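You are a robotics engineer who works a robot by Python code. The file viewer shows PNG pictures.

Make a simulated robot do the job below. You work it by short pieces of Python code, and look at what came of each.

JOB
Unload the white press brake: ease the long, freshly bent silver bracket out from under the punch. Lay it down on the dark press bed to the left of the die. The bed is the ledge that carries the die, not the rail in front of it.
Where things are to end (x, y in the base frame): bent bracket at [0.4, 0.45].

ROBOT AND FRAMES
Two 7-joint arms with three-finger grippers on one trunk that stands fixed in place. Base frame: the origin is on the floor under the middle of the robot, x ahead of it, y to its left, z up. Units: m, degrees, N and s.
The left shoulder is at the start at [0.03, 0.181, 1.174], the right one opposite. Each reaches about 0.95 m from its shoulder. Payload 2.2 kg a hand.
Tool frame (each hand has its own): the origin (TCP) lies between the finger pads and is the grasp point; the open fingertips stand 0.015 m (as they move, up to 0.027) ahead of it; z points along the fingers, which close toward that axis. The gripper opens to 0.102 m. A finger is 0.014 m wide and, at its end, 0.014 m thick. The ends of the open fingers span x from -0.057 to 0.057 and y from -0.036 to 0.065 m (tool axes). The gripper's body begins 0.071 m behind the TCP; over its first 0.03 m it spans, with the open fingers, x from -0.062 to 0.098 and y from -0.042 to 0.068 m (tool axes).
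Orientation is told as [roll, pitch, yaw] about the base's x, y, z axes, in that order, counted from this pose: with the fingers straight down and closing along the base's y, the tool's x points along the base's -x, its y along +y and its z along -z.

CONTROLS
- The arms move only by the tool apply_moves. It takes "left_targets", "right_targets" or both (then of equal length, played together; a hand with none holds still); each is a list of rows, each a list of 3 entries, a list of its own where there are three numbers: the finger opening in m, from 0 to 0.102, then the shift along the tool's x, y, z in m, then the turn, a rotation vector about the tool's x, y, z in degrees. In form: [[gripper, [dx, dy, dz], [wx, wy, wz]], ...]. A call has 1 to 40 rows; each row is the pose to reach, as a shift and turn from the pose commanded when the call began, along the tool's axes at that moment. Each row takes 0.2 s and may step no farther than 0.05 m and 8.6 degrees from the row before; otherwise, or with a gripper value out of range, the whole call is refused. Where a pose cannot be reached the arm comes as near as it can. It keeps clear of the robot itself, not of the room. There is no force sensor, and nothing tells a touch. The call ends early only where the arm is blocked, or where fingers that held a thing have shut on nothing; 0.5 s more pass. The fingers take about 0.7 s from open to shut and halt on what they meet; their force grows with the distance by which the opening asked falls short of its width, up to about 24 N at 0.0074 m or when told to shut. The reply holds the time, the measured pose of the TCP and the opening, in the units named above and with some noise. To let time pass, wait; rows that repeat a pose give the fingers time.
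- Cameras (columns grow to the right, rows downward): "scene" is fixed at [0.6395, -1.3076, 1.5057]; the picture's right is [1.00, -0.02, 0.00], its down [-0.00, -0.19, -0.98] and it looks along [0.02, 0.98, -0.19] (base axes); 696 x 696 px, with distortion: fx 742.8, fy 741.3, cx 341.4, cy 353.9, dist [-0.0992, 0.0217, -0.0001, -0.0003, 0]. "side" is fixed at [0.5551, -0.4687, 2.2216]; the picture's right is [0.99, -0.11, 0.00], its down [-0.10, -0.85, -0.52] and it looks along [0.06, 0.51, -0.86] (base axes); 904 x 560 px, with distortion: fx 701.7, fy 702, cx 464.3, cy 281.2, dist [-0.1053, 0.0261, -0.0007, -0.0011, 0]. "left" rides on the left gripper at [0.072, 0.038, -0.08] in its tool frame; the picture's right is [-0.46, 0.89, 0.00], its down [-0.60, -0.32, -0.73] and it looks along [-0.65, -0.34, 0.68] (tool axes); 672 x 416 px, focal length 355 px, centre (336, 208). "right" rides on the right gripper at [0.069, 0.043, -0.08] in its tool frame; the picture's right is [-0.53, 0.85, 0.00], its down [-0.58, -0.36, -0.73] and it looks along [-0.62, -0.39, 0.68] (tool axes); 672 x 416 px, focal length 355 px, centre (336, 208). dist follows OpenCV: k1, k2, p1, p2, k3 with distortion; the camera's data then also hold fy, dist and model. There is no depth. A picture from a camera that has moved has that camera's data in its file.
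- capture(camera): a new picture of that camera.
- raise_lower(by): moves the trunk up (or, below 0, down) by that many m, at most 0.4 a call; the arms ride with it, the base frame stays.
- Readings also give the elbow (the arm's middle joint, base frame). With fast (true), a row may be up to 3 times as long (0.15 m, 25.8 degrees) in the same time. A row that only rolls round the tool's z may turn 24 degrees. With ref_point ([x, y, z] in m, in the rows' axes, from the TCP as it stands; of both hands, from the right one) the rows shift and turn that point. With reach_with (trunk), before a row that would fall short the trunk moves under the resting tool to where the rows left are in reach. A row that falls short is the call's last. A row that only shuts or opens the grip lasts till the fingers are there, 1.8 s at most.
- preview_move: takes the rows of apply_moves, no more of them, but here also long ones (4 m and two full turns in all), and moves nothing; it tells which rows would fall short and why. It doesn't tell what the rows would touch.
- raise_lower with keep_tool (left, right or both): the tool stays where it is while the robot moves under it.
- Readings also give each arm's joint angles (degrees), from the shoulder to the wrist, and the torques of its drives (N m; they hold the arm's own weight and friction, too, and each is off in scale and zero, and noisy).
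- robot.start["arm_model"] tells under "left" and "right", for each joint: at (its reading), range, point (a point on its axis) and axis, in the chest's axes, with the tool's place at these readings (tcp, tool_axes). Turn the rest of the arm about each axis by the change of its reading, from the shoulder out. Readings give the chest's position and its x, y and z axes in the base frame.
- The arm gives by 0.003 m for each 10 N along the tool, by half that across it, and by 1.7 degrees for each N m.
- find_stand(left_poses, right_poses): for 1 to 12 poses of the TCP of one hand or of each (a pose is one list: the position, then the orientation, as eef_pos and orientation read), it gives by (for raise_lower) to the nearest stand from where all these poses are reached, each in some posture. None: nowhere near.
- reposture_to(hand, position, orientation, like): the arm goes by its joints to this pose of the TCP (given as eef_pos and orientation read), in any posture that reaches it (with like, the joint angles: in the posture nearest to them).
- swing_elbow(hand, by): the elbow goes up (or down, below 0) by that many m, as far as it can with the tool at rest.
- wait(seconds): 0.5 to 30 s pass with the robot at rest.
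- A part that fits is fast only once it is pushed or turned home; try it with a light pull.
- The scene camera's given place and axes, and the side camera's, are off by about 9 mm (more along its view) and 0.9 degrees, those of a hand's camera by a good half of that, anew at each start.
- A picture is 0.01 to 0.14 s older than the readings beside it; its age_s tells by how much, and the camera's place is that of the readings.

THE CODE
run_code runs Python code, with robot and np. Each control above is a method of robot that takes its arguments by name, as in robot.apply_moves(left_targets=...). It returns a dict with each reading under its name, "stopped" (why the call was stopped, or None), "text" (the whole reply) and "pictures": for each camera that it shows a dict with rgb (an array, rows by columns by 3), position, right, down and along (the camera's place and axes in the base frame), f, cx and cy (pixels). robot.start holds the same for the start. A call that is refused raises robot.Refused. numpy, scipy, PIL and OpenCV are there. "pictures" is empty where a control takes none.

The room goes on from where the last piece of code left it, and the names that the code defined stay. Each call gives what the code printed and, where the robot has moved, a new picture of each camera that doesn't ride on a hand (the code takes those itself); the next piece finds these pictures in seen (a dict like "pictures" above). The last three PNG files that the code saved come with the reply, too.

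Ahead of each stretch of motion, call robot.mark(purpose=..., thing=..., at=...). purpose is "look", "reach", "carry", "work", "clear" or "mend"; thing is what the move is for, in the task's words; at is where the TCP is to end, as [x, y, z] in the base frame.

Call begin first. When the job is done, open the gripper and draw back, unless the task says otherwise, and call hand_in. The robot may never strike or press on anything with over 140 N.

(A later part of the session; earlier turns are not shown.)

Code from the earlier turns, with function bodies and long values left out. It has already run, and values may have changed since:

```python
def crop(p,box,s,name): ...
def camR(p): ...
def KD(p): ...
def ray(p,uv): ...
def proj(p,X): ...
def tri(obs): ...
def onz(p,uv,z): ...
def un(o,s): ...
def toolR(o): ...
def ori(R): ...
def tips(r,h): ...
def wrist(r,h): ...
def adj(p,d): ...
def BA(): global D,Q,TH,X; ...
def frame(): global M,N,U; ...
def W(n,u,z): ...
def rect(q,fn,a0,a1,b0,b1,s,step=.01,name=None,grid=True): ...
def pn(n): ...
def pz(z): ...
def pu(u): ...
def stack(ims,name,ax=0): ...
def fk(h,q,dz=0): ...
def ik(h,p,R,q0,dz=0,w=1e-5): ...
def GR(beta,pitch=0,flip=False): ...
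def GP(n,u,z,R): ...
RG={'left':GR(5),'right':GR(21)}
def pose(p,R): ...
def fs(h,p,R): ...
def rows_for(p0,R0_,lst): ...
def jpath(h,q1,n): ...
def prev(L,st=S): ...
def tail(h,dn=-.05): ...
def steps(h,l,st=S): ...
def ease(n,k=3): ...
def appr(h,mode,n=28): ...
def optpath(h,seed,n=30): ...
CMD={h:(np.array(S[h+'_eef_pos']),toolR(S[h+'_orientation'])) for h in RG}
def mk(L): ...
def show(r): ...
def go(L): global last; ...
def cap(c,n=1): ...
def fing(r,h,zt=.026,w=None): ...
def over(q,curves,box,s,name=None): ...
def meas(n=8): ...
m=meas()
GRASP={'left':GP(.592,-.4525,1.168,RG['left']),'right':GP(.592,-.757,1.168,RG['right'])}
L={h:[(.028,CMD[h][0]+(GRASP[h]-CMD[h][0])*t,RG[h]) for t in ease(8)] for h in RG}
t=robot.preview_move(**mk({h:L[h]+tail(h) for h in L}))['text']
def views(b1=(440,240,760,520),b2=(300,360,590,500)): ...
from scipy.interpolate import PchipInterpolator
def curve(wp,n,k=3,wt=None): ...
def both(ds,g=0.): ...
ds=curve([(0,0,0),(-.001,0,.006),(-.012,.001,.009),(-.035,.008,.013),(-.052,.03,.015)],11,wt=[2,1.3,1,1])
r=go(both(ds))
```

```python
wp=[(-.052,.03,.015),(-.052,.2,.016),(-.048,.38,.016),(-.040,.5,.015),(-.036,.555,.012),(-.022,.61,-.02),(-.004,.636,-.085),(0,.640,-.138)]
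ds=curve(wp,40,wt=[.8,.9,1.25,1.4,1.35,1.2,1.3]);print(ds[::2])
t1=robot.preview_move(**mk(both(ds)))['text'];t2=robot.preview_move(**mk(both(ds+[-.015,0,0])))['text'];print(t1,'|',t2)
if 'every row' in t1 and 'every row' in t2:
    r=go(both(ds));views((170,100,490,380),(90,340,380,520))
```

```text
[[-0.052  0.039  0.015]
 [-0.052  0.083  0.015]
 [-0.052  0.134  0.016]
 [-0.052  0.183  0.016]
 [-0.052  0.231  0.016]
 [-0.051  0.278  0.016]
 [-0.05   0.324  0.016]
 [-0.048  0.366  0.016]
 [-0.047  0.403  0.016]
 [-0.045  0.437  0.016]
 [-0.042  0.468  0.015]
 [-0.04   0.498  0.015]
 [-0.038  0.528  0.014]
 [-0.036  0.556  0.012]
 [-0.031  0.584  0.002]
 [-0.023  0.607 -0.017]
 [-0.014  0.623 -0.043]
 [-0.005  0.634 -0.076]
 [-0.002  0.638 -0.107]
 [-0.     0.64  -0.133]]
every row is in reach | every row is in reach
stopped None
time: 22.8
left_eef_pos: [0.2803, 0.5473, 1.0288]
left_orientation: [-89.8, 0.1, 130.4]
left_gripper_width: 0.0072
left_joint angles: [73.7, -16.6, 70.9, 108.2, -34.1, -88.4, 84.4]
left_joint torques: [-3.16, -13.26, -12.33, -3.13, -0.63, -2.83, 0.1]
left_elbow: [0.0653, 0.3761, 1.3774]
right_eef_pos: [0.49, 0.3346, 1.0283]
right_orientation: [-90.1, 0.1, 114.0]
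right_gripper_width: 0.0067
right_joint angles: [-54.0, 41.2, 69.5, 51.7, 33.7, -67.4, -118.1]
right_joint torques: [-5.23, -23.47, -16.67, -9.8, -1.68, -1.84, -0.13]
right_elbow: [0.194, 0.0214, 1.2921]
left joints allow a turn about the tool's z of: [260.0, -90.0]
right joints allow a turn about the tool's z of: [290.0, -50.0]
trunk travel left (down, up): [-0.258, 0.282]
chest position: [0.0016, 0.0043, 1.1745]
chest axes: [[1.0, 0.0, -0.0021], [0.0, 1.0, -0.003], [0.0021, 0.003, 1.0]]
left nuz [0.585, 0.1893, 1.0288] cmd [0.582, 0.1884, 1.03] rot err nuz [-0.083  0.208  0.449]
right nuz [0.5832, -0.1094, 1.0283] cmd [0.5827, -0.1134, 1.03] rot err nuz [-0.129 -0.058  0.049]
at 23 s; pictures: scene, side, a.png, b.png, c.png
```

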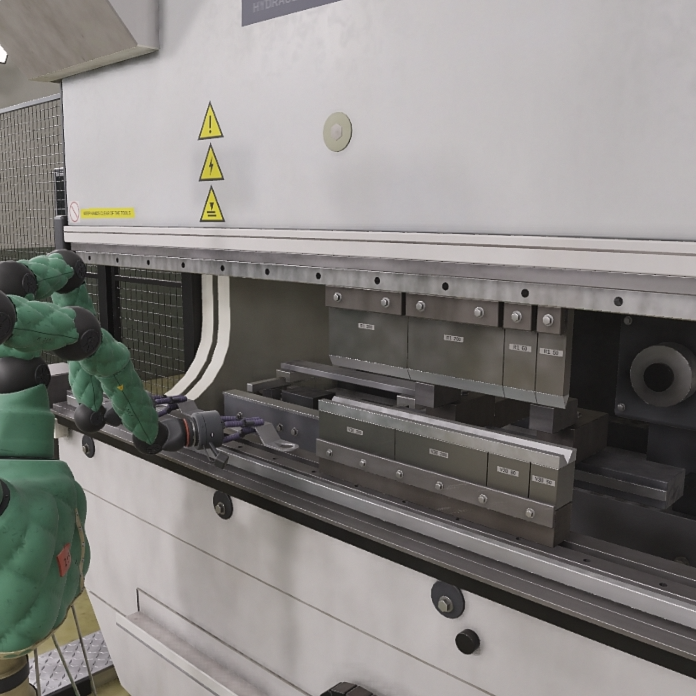

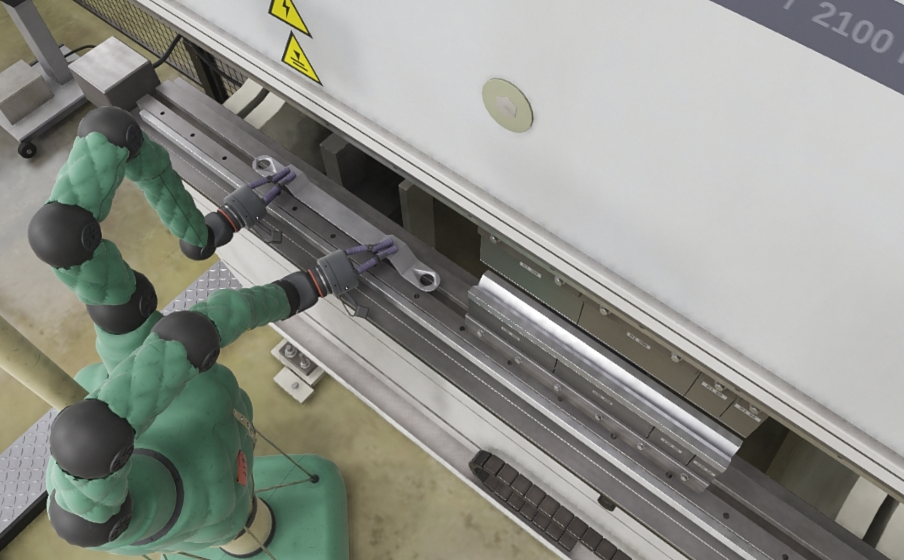

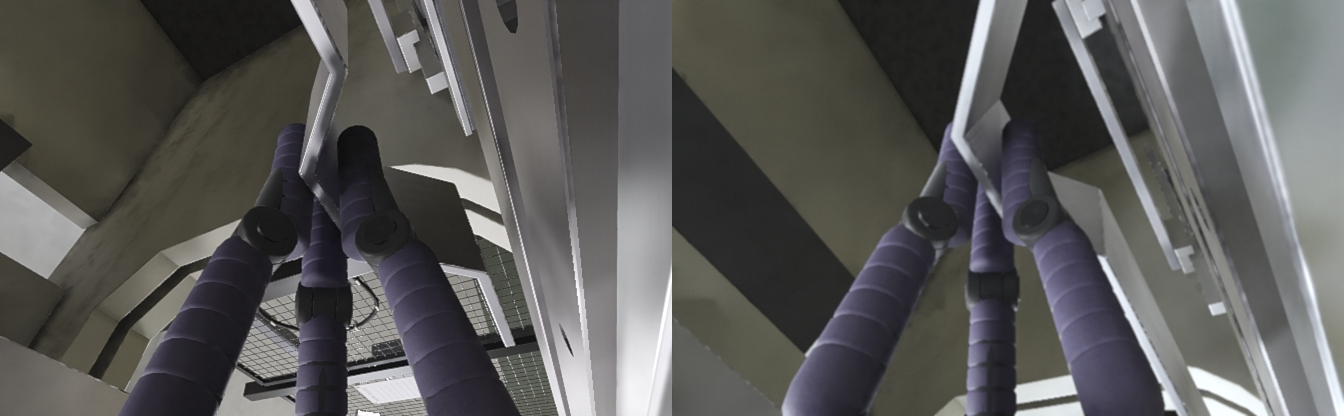

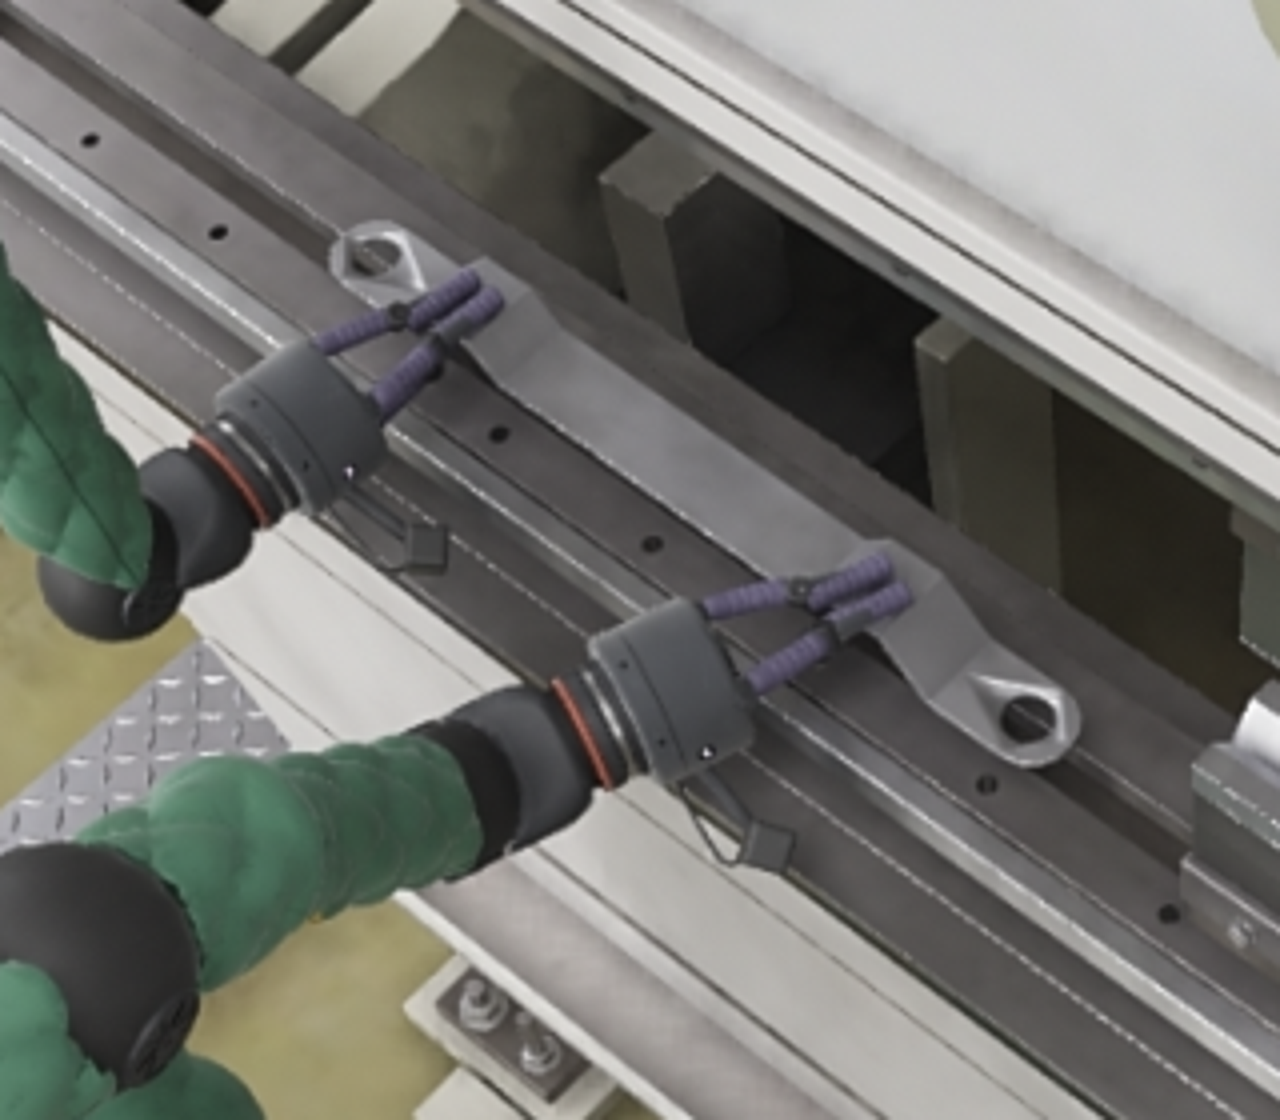

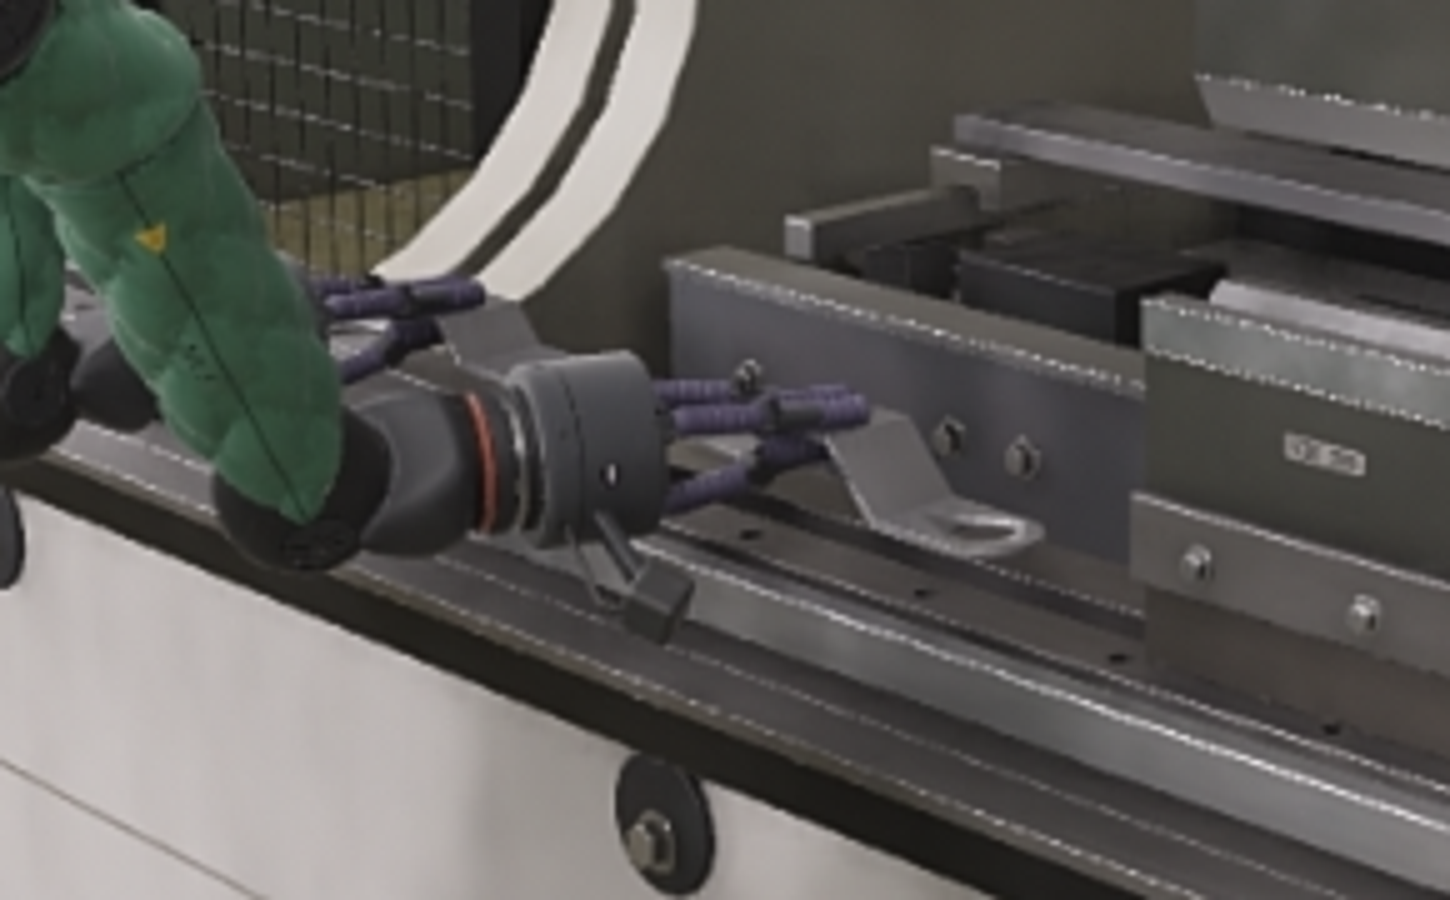

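```python
sa=un((170,100),4);sb=un((90,340),5)
for k,a,b in [('holeR',(985,530),(1027,717)),('f8',(870,523),(928,705)),('f7',(828,436),(886,640)),('cam',(655,600),(768,843))]:
    Y,e=tri([(Q['scene'],sb(*a)),(Q['side'],sa(*b))]);print(k,np.round(M@Y,4).tolist(),np.round(M@(Y-X[k]),4).tolist() if k in X else '',e)
print(np.round(M@onz(Q['side'],sa(372,258),1.132-.139),4).tolist())
# bed height from the left hand camera: holes and edges at known n
q=adj(cap('left',4),D['left']);print('cam',M@q['position'])
for uv,n0 in [((567,340),.5655),((509,10),.5655)]:
    o,d=ray(q,np.array(uv,float));print(np.round(M@(o+d*(n0-o@N)/(d@N)),4).tolist())
for uv in [(484,277),(303,174)]:
    o,d=ray(q,np.array(uv,float));print('bracket',np.round(M@(o+d*(.5775-o@N)/(d@N)),4).tolist())
rect(adj(cap('side',3),D['side']),pz(.993),.35,-.30,.70,.50,2200,name='a.png')
```

```text
holeR [0.6011, -0.2101, 0.9952] [0.0007, 0.641, -0.1366] [array([-0.4,  0. ]), array([ 0.4, -0.1])]
f8 [0.5745, -0.165, 0.9945] [-0.0013, 0.64, -0.1364] [array([-0.1,  0. ]), array([ 0.1, -0. ])]
f7 [0.575, -0.1383, 1.0292] [0.0005, 0.6377, -0.1361] [array([ 0.4, -0. ]), array([-0.4,  0.1])]
cam [0.4676, -0.1489, 0.9807]  [array([ 0.3, -0. ]), array([-0.3,  0.1])]
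[0.6008, 0.284, 0.993]
cam [0.504 0.129 0.993]
[0.5655, 0.2659, 0.9777]
[0.5655, 0.1525, 0.9779]
bracket [0.5775, 0.2362, 0.9959]
bracket [0.5775, 0.1727, 1.0283]
at 23 s; pictures: a.png
```

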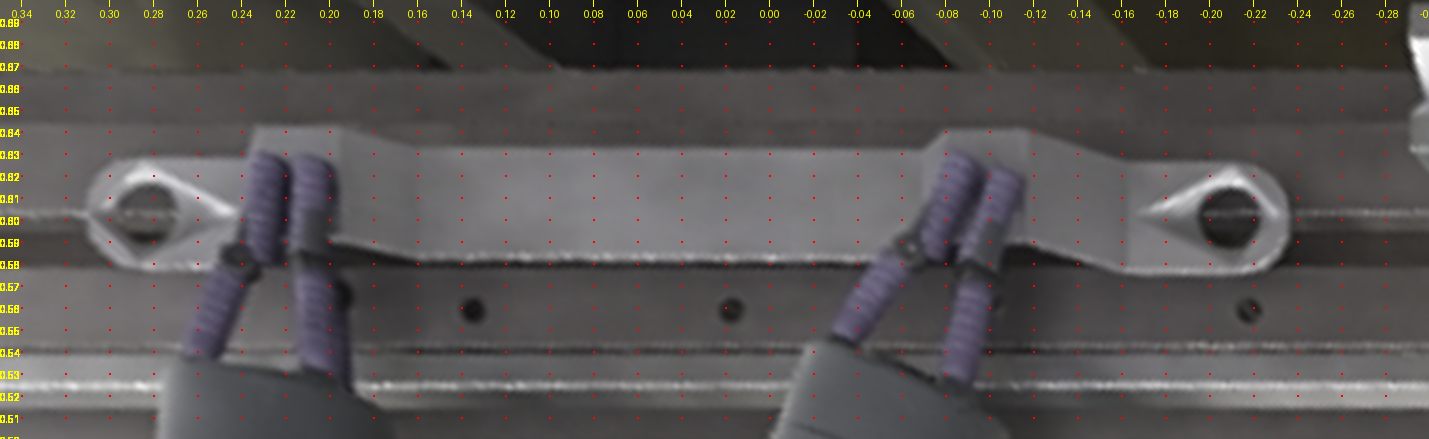

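```python
ds=[np.array([0,.64,-.138])+t*np.array([-.001,-.0005,-.0175]) for t in [.15,.4,.65,.83,.94,1]]
r=go(both(ds));views((170,100,490,380),(90,340,380,520))
```

```text
stopped None
time: 24.4
left_eef_pos: [0.2793, 0.5465, 1.0132]
left_orientation: [-89.8, 0.1, 130.4]
left_gripper_width: 0.0072
left_joint angles: [74.0, -13.8, 72.5, 105.5, -34.4, -89.9, 83.5]
left_joint torques: [-3.98, -13.51, -11.71, -2.73, -0.93, -2.77, 0.08]
left_elbow: [0.0686, 0.3871, 1.3643]
right_eef_pos: [0.4914, 0.3321, 1.0124]
right_orientation: [-90.3, 0.1, 114.1]
right_gripper_width: 0.0067
right_joint angles: [-53.5, 43.7, 69.5, 50.5, 32.9, -68.6, -117.2]
right_joint torques: [-6.2, -21.74, -15.95, -8.81, -1.64, -1.64, -0.14]
right_elbow: [0.2012, 0.0267, 1.2793]
left joints allow a turn about the tool's z of: [260.0, -90.0]
right joints allow a turn about the tool's z of: [290.0, -50.0]
trunk travel left (down, up): [-0.258, 0.282]
chest position: [0.0016, 0.0042, 1.1745]
chest axes: [[1.0, 0.0, -0.002], [0.0, 1.0, -0.0029], [0.002, 0.0029, 1.0]]
left nuz [0.5838, 0.1894, 1.0132] cmd [0.581, 0.1879, 1.0125] rot err nuz [-0.083  0.208  0.449]
right nuz [0.5824, -0.1121, 1.0124] cmd [0.5817, -0.1139, 1.0125] rot err nuz [-0.201 -0.244  0.15 ]
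at 24 s; pictures: scene, side, a.png, b.png, c.png
```

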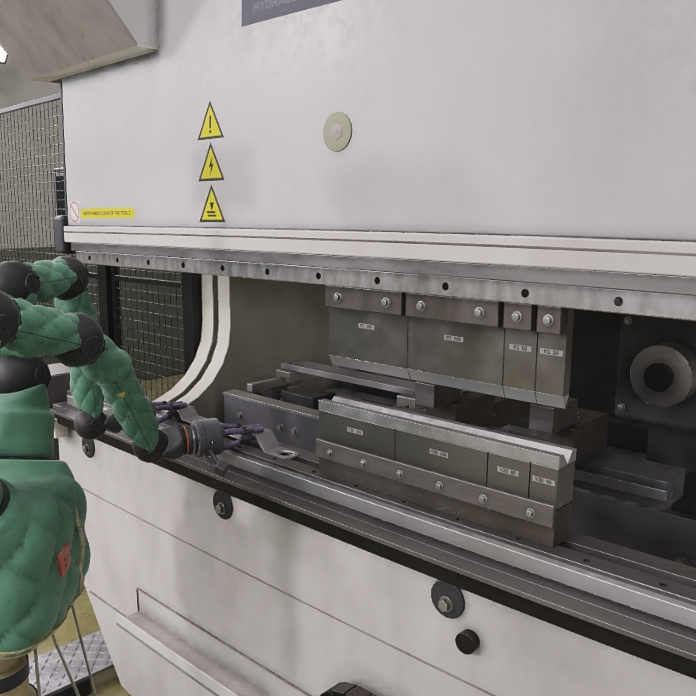

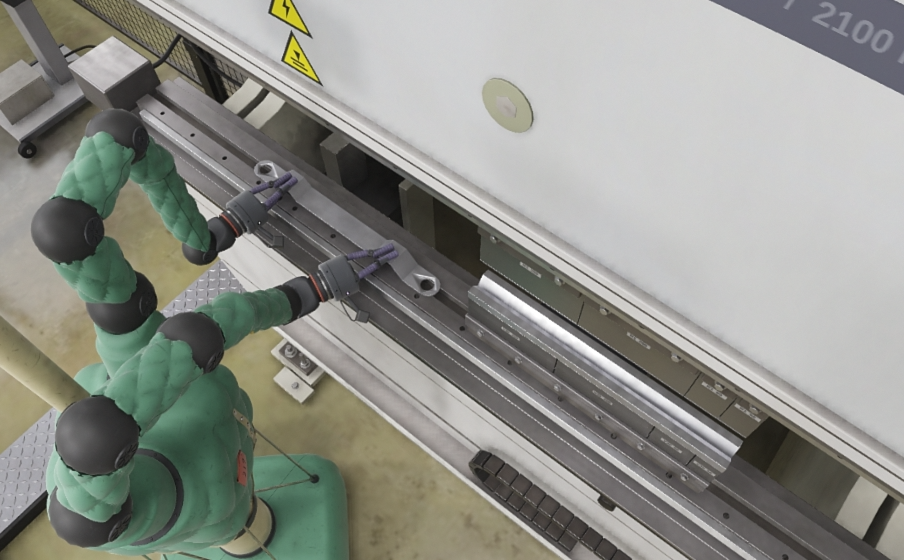

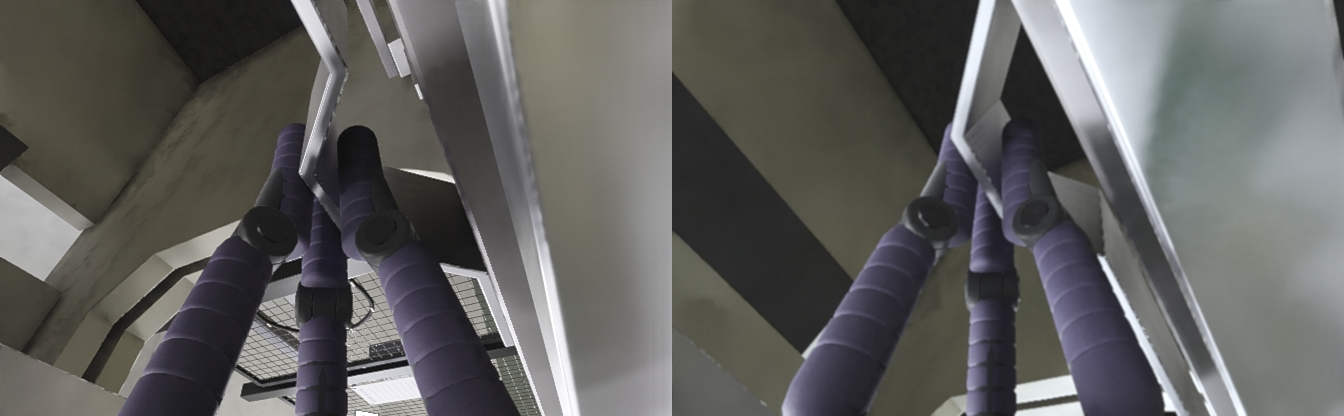

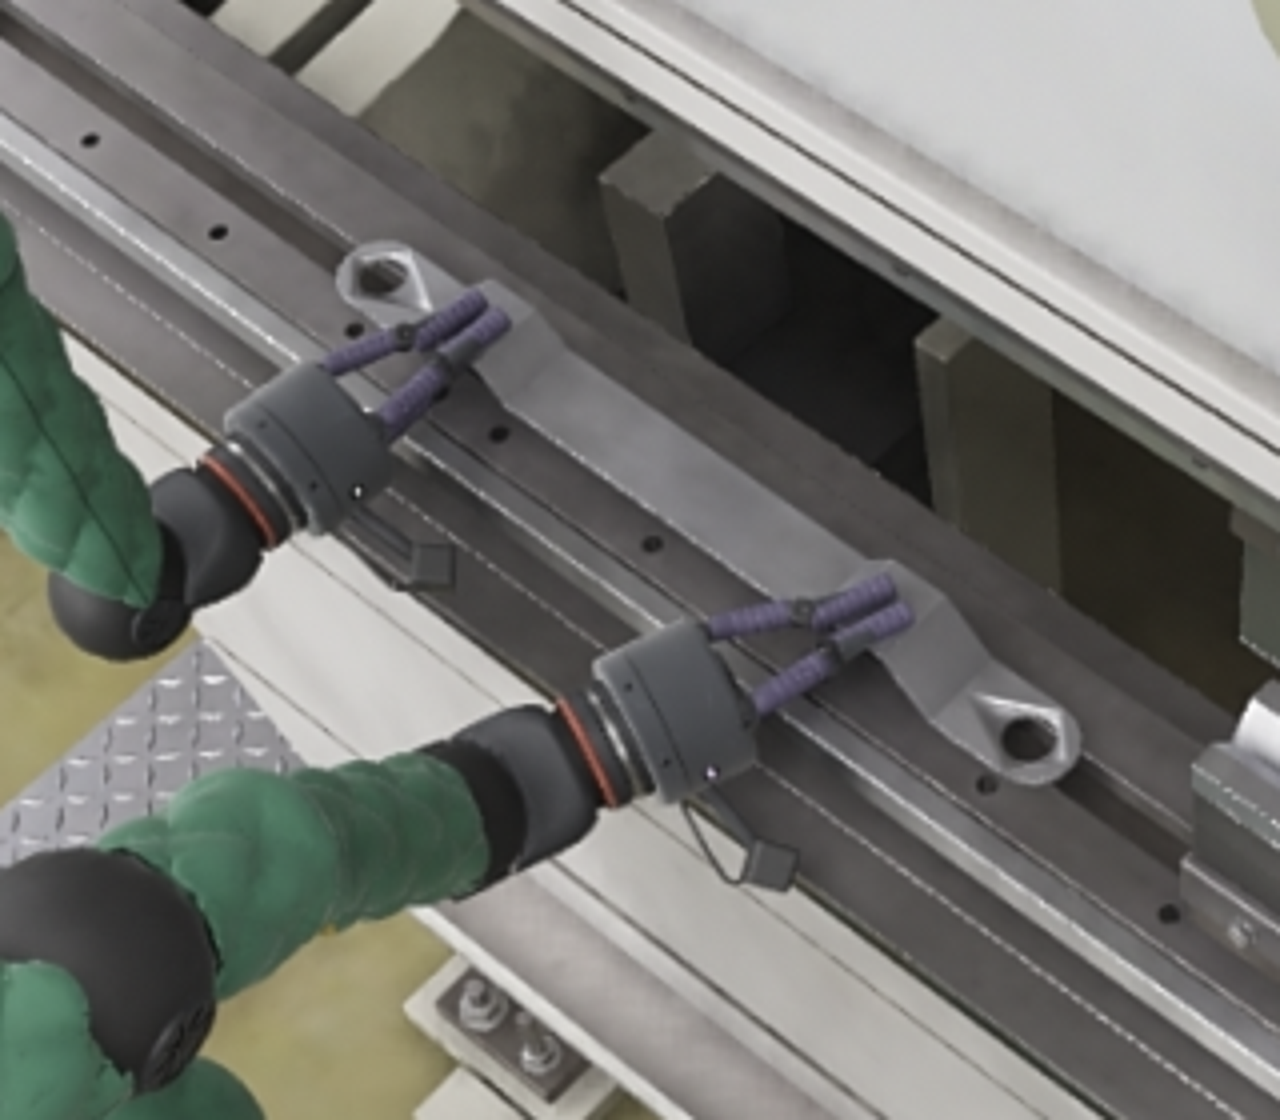

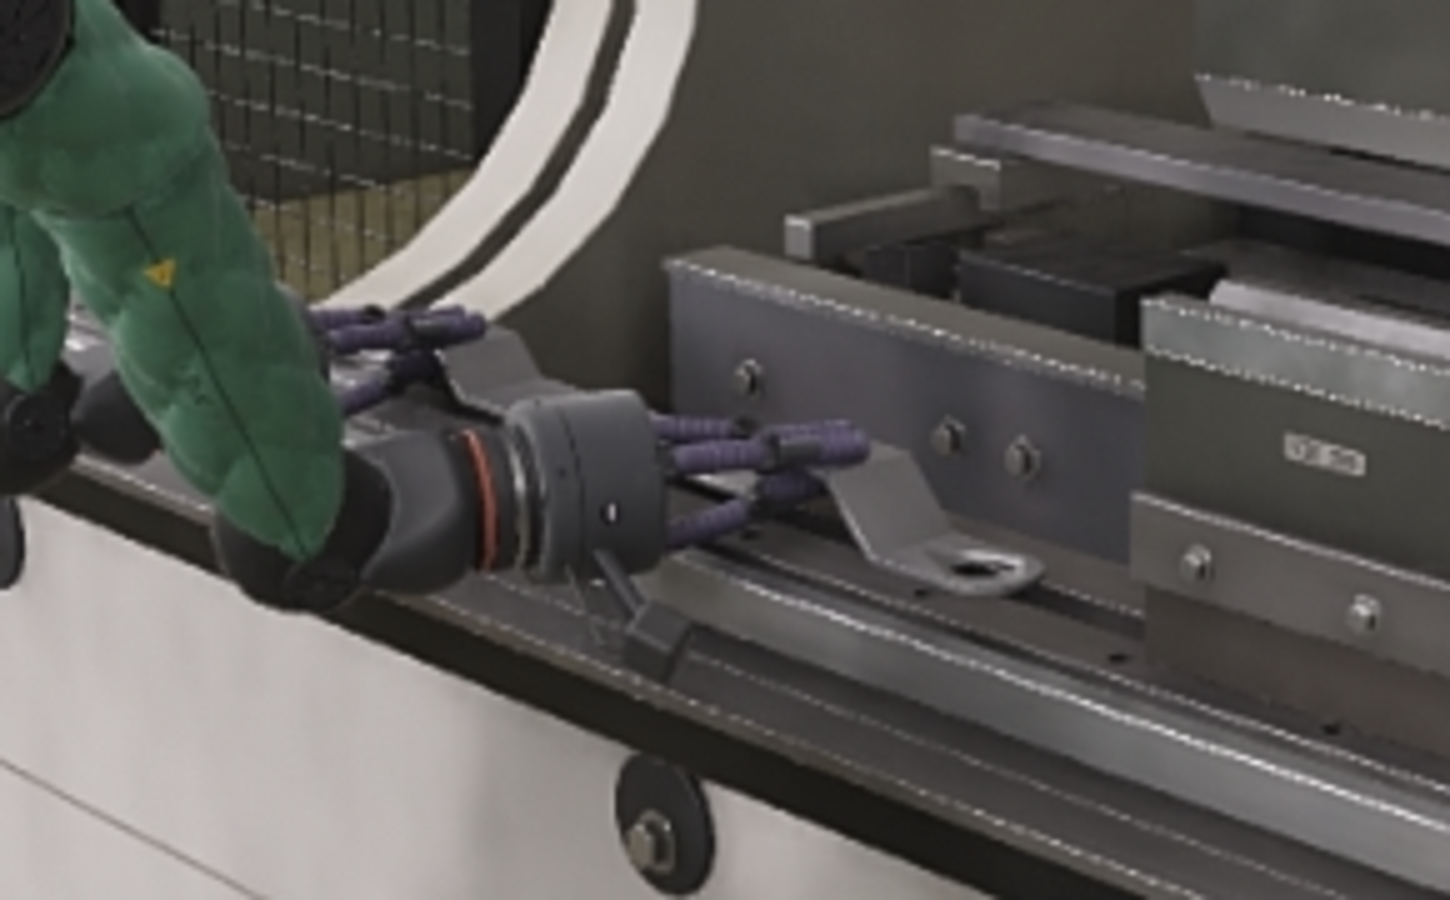

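```python
crop(cap('left',4),(430,200,570,380),6,'a.png')
def retreat(g=.024,dz0=0):
    L={}
    for h in RG:
        z=M@RG[h][:,2];side=np.array([0,1.,0])*(1 if h=='left' else 0)
        wp=[np.zeros(3),-.012*z+[0,0,.003],-.045*z+[0,0,.004],-.075*z+[0,0,.012]+.012*side,-.11*z+[0,0,.045]+.07*side]
        ds=curve(wp,14,wt=[1.5,1.3,1,.7])
        L[h]=[(g if i<9 else .06,CMD[h][0]+W(*d)+[0,0,dz0],RG[h]) for i,d in enumerate(ds)]
    return L
L=retreat();print(np.array([M@x[1] for x in L['left']]));print(robot.preview_move(**mk(L))['text'])
```

```text
[[0.578 0.188 1.013]
 [0.573 0.189 1.015]
 [0.565 0.189 1.016]
 [0.555 0.19  1.016]
 [0.545 0.191 1.016]
 [0.535 0.192 1.017]
 [0.524 0.196 1.018]
 [0.513 0.202 1.022]
 [0.503 0.209 1.026]
 [0.494 0.22  1.032]
 [0.486 0.233 1.039]
 [0.478 0.249 1.048]
 [0.474 0.261 1.054]
 [0.471 0.267 1.057]]
every row is in reach
at 24 s; pictures: scene, side, a.png
```

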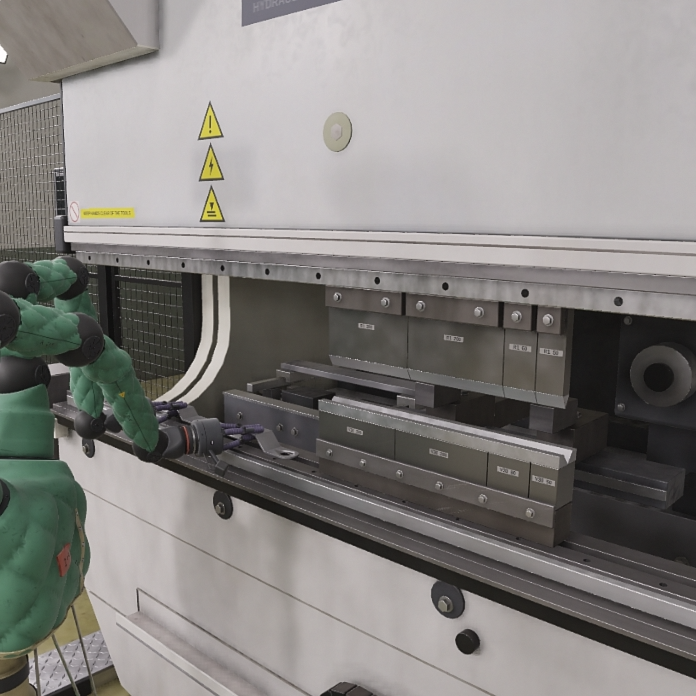

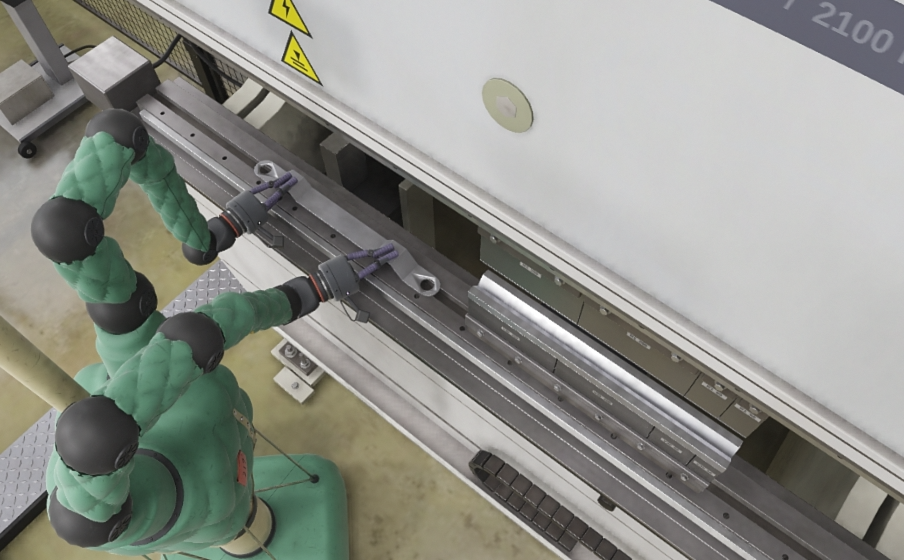

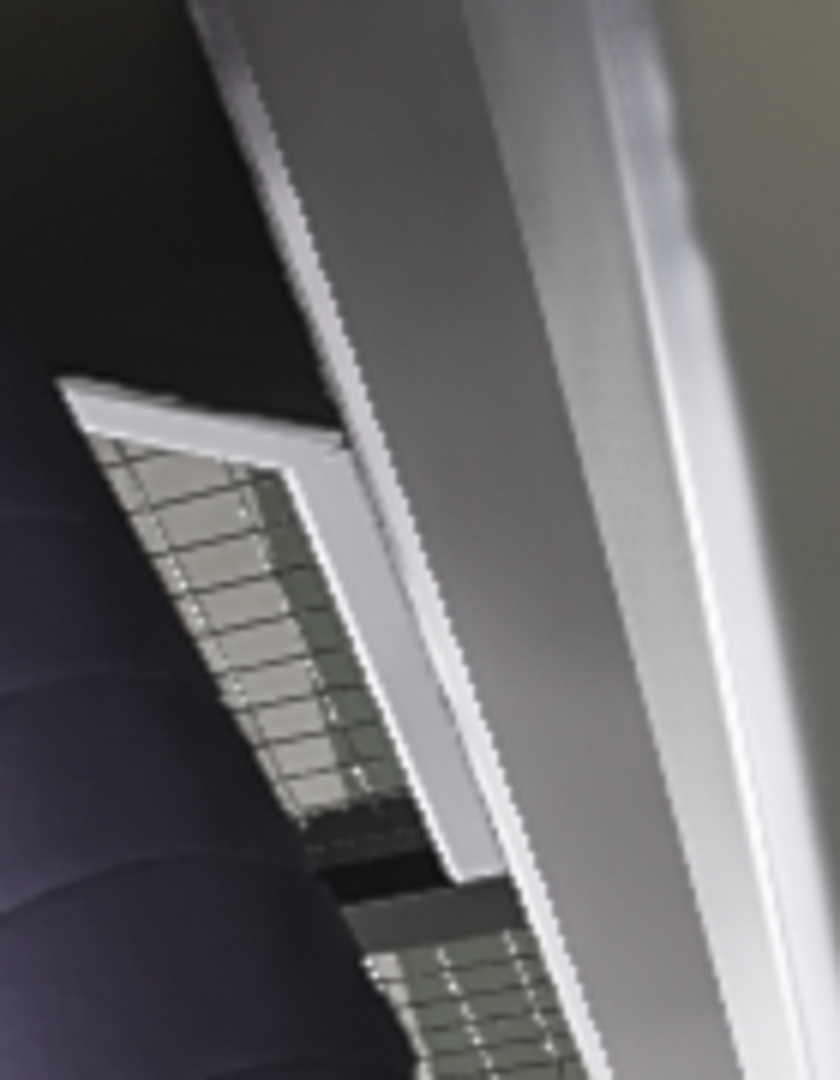

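```python
robot.mark(purpose='clear',thing='bent bracket',at=[float(x) for x in L['left'][-1][1]])
r=go({h:[(.024,CMD[h][0],RG[h])] for h in RG});views((170,100,490,380),(90,340,380,520))
```

```text
stopped None
time: 26.1
left_eef_pos: [0.2806, 0.5426, 1.0125]
left_orientation: [-89.8, 0.1, 129.9]
left_gripper_width: 0.0224
left_joint angles: [74.0, -13.8, 72.5, 105.7, -34.8, -89.8, 83.4]
left_joint torques: [-1.6, -12.32, -10.58, -2.06, -0.17, -1.59, 0.06]
left_elbow: [0.0686, 0.3871, 1.3643]
right_eef_pos: [0.4898, 0.3311, 1.0108]
right_orientation: [-90.2, 0.1, 114.2]
right_gripper_width: 0.0219
right_joint angles: [-53.3, 43.8, 69.6, 50.5, 32.7, -68.6, -117.1]
right_joint torques: [-3.57, -20.84, -14.17, -7.48, -0.57, -1.28, -0.09]
right_elbow: [0.202, 0.0233, 1.2791]
left joints allow a turn about the tool's z of: [260.0, -90.0]
right joints allow a turn about the tool's z of: [290.0, -50.0]
trunk travel left (down, up): [-0.258, 0.282]
chest position: [0.002, 0.0026, 1.1733]
chest axes: [[1.0, 0.0, -0.0017], [0.0, 1.0, -0.0024], [0.0017, 0.0024, 1.0]]
left nuz [0.5819, 0.1858, 1.0125] cmd [0.581, 0.1879, 1.0125] rot err nuz [-0.082  0.208 -0.051]
right nuz [0.5806, -0.1117, 1.0108] cmd [0.5817, -0.1139, 1.0125] rot err nuz [-0.165 -0.151  0.249]
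at 26 s; pictures: scene, side, a.png, b.png, c.png
```

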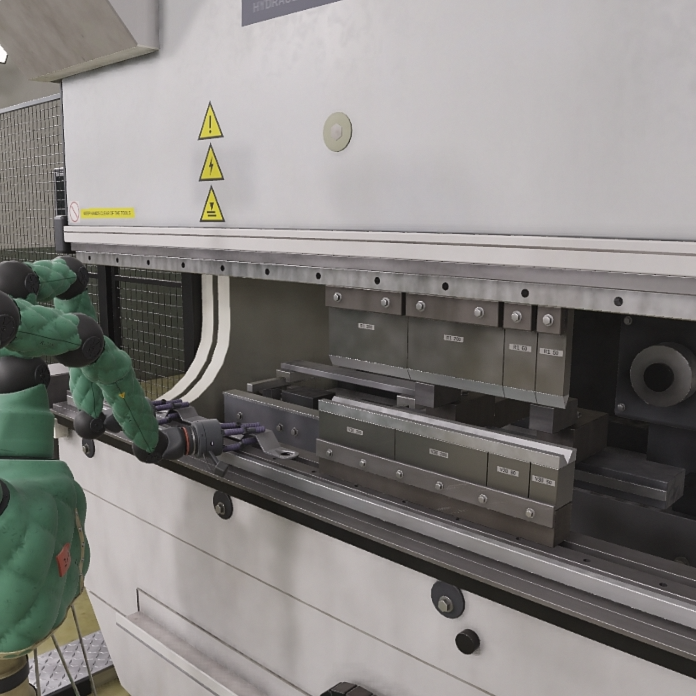

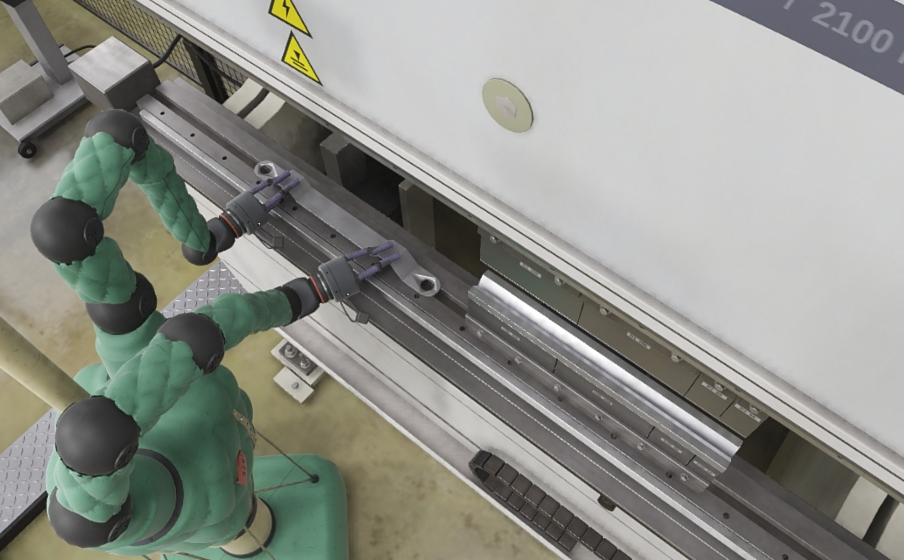

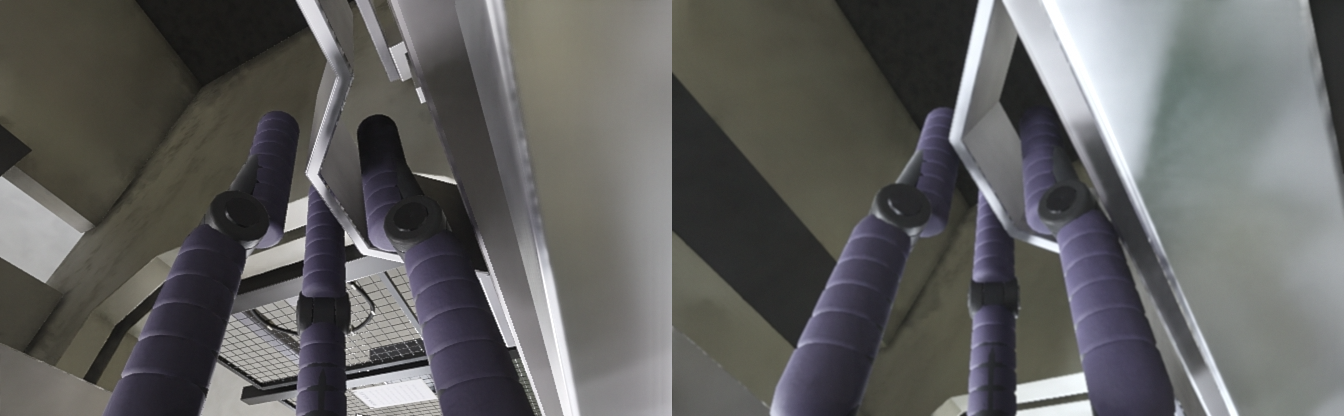

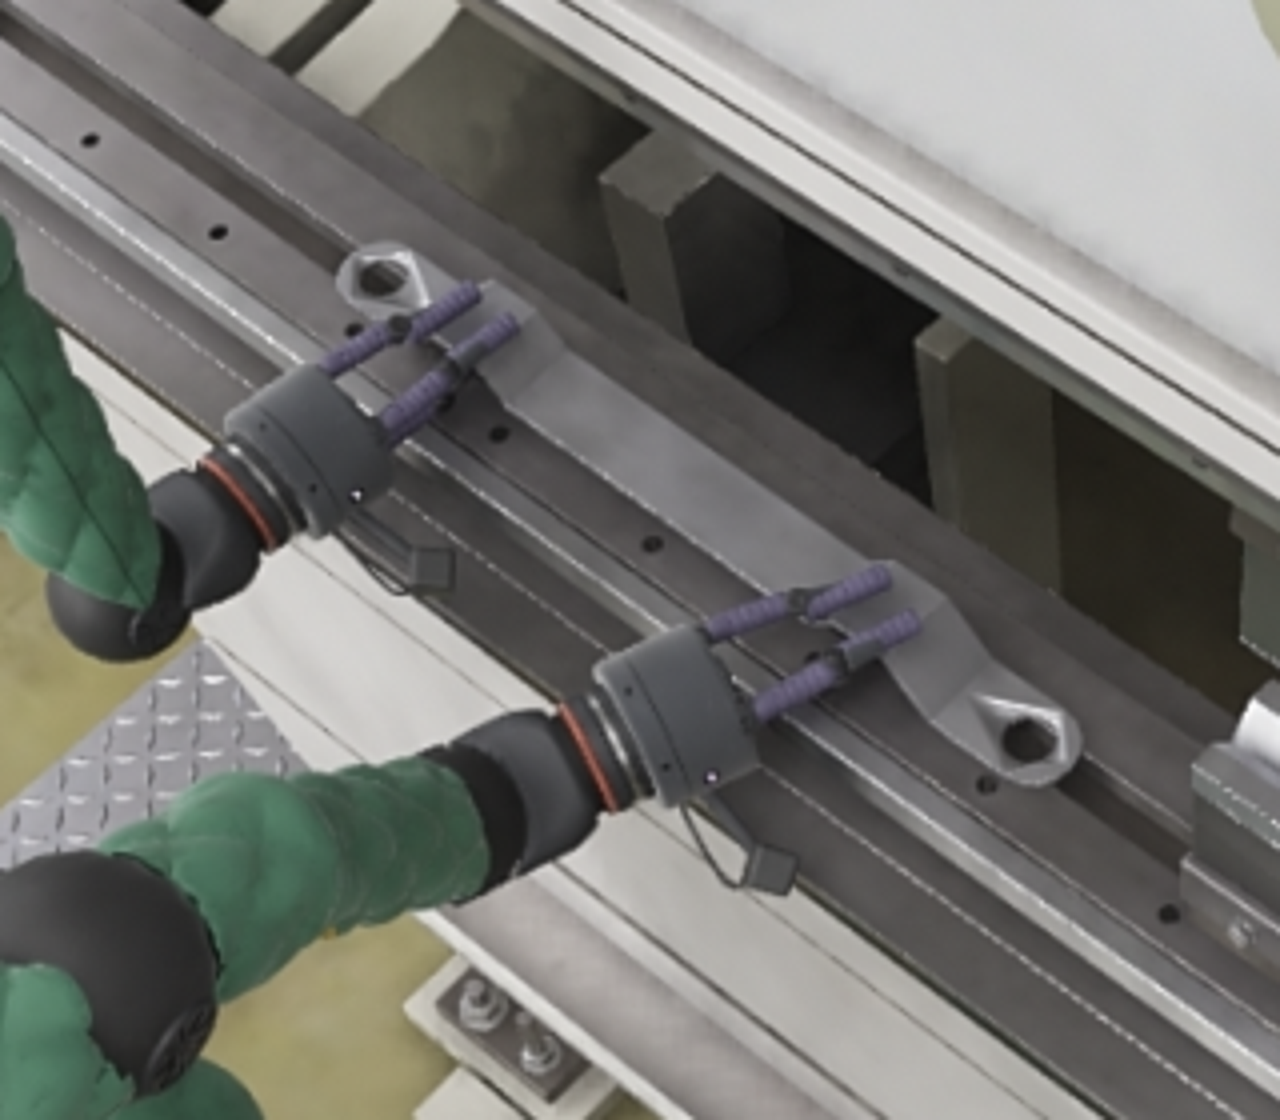

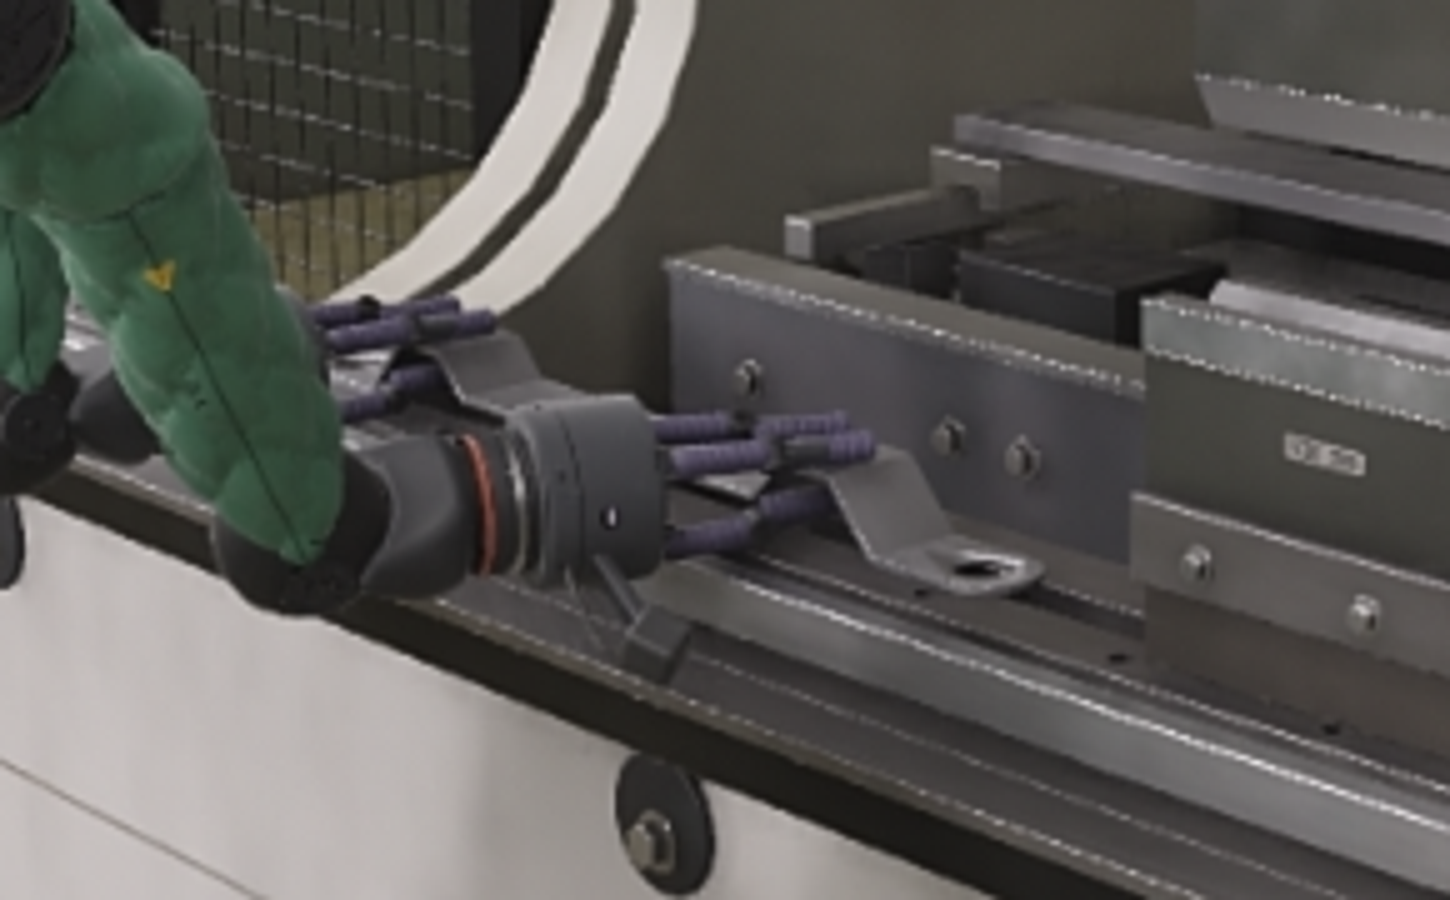

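```python
L={}
for h in RG:
    z=M@RG[h][:,2];side=np.array([0,1.,0])*(1 if h=='left' else -.5)
    wp=[np.zeros(3),-.012*z+[0,0,.002],-.05*z+[0,0,.003],-.085*z+[0,0,.015]+.02*side,-.14*z+[0,0,.07]+.13*side]
    ds=curve(wp,16,wt=[1.5,1.3,1,.55])
    L[h]=[(.024 if i<11 else .09,CMD[h][0]+W(*d),RG[h]) for i,d in enumerate(ds)]
print(np.array([M@x[1] for x in L['left']]))
t=robot.preview_move(**mk(L))['text'];print(t)
if 'every row' in t:
    robot.mark(purpose='clear',thing='bent bracket',at=[float(x) for x in L['left'][-1][1]])
    r=go(L)
    rect(adj(cap('side',3),D['side']),pz(.9785),.35,-.30,.70,.50,2200,name='a.png');crop(cap('scene',3),(90,340,380,520),5,'c.png')
```

```text
[[0.578 0.188 1.013]
 [0.572 0.189 1.014]
 [0.563 0.189 1.015]
 [0.553 0.19  1.015]
 [0.542 0.191 1.015]
 [0.532 0.192 1.015]
 [0.521 0.196 1.017]
 [0.51  0.203 1.021]
 [0.5   0.212 1.026]
 [0.489 0.223 1.032]
 [0.479 0.238 1.039]
 [0.47  0.256 1.048]
 [0.46  0.278 1.058]
 [0.451 0.303 1.07 ]
 [0.445 0.321 1.078]
 [0.442 0.33  1.083]]
every row is in reach
stopped None
time: 29.9
left_eef_pos: [0.0824, 0.5449, 1.0838]
left_orientation: [-89.9, 0.0, 129.7]
left_gripper_width: 0.0876
left_joint angles: [118.2, -22.6, 64.7, 112.4, -75.8, -97.3, 99.6]
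left_joint torques: [0.96, -10.5, -10.47, -2.61, 0.36, -1.61, 0.08]
left_elbow: [-0.009, 0.3478, 1.4166]
right_eef_pos: [0.4087, 0.2265, 1.0813]
right_orientation: [-89.7, 0.1, 114.2]
right_gripper_width: 0.0879
right_joint angles: [-57.3, 9.8, 80.7, 80.3, 35.6, -74.3, -114.0]
right_joint torques: [-2.47, -12.96, -14.04, -7.23, -0.55, -1.47, -0.03]
right_elbow: [0.1466, -0.0571, 1.3714]
left joints allow a turn about the tool's z of: [280.0, -80.0]
right joints allow a turn about the tool's z of: [290.0, -60.0]
trunk travel left (down, up): [-0.258, 0.282]
chest position: [0.0019, 0.001, 1.1714]
chest axes: [[1.0, 0.0, -0.001], [0.0, 1.0, -0.0018], [0.001, 0.0018, 1.0]]
left nuz [0.4433, 0.3274, 1.0838] cmd [0.4416, 0.3301, 1.0825] rot err nuz [ 0.009  0.1   -0.251]
right nuz [0.4493, -0.1284, 1.0813] cmd [0.451, -0.1287, 1.0825] rot err nuz [0.013 0.316 0.249]
at 30 s; pictures: scene, side, a.png, c.png
```

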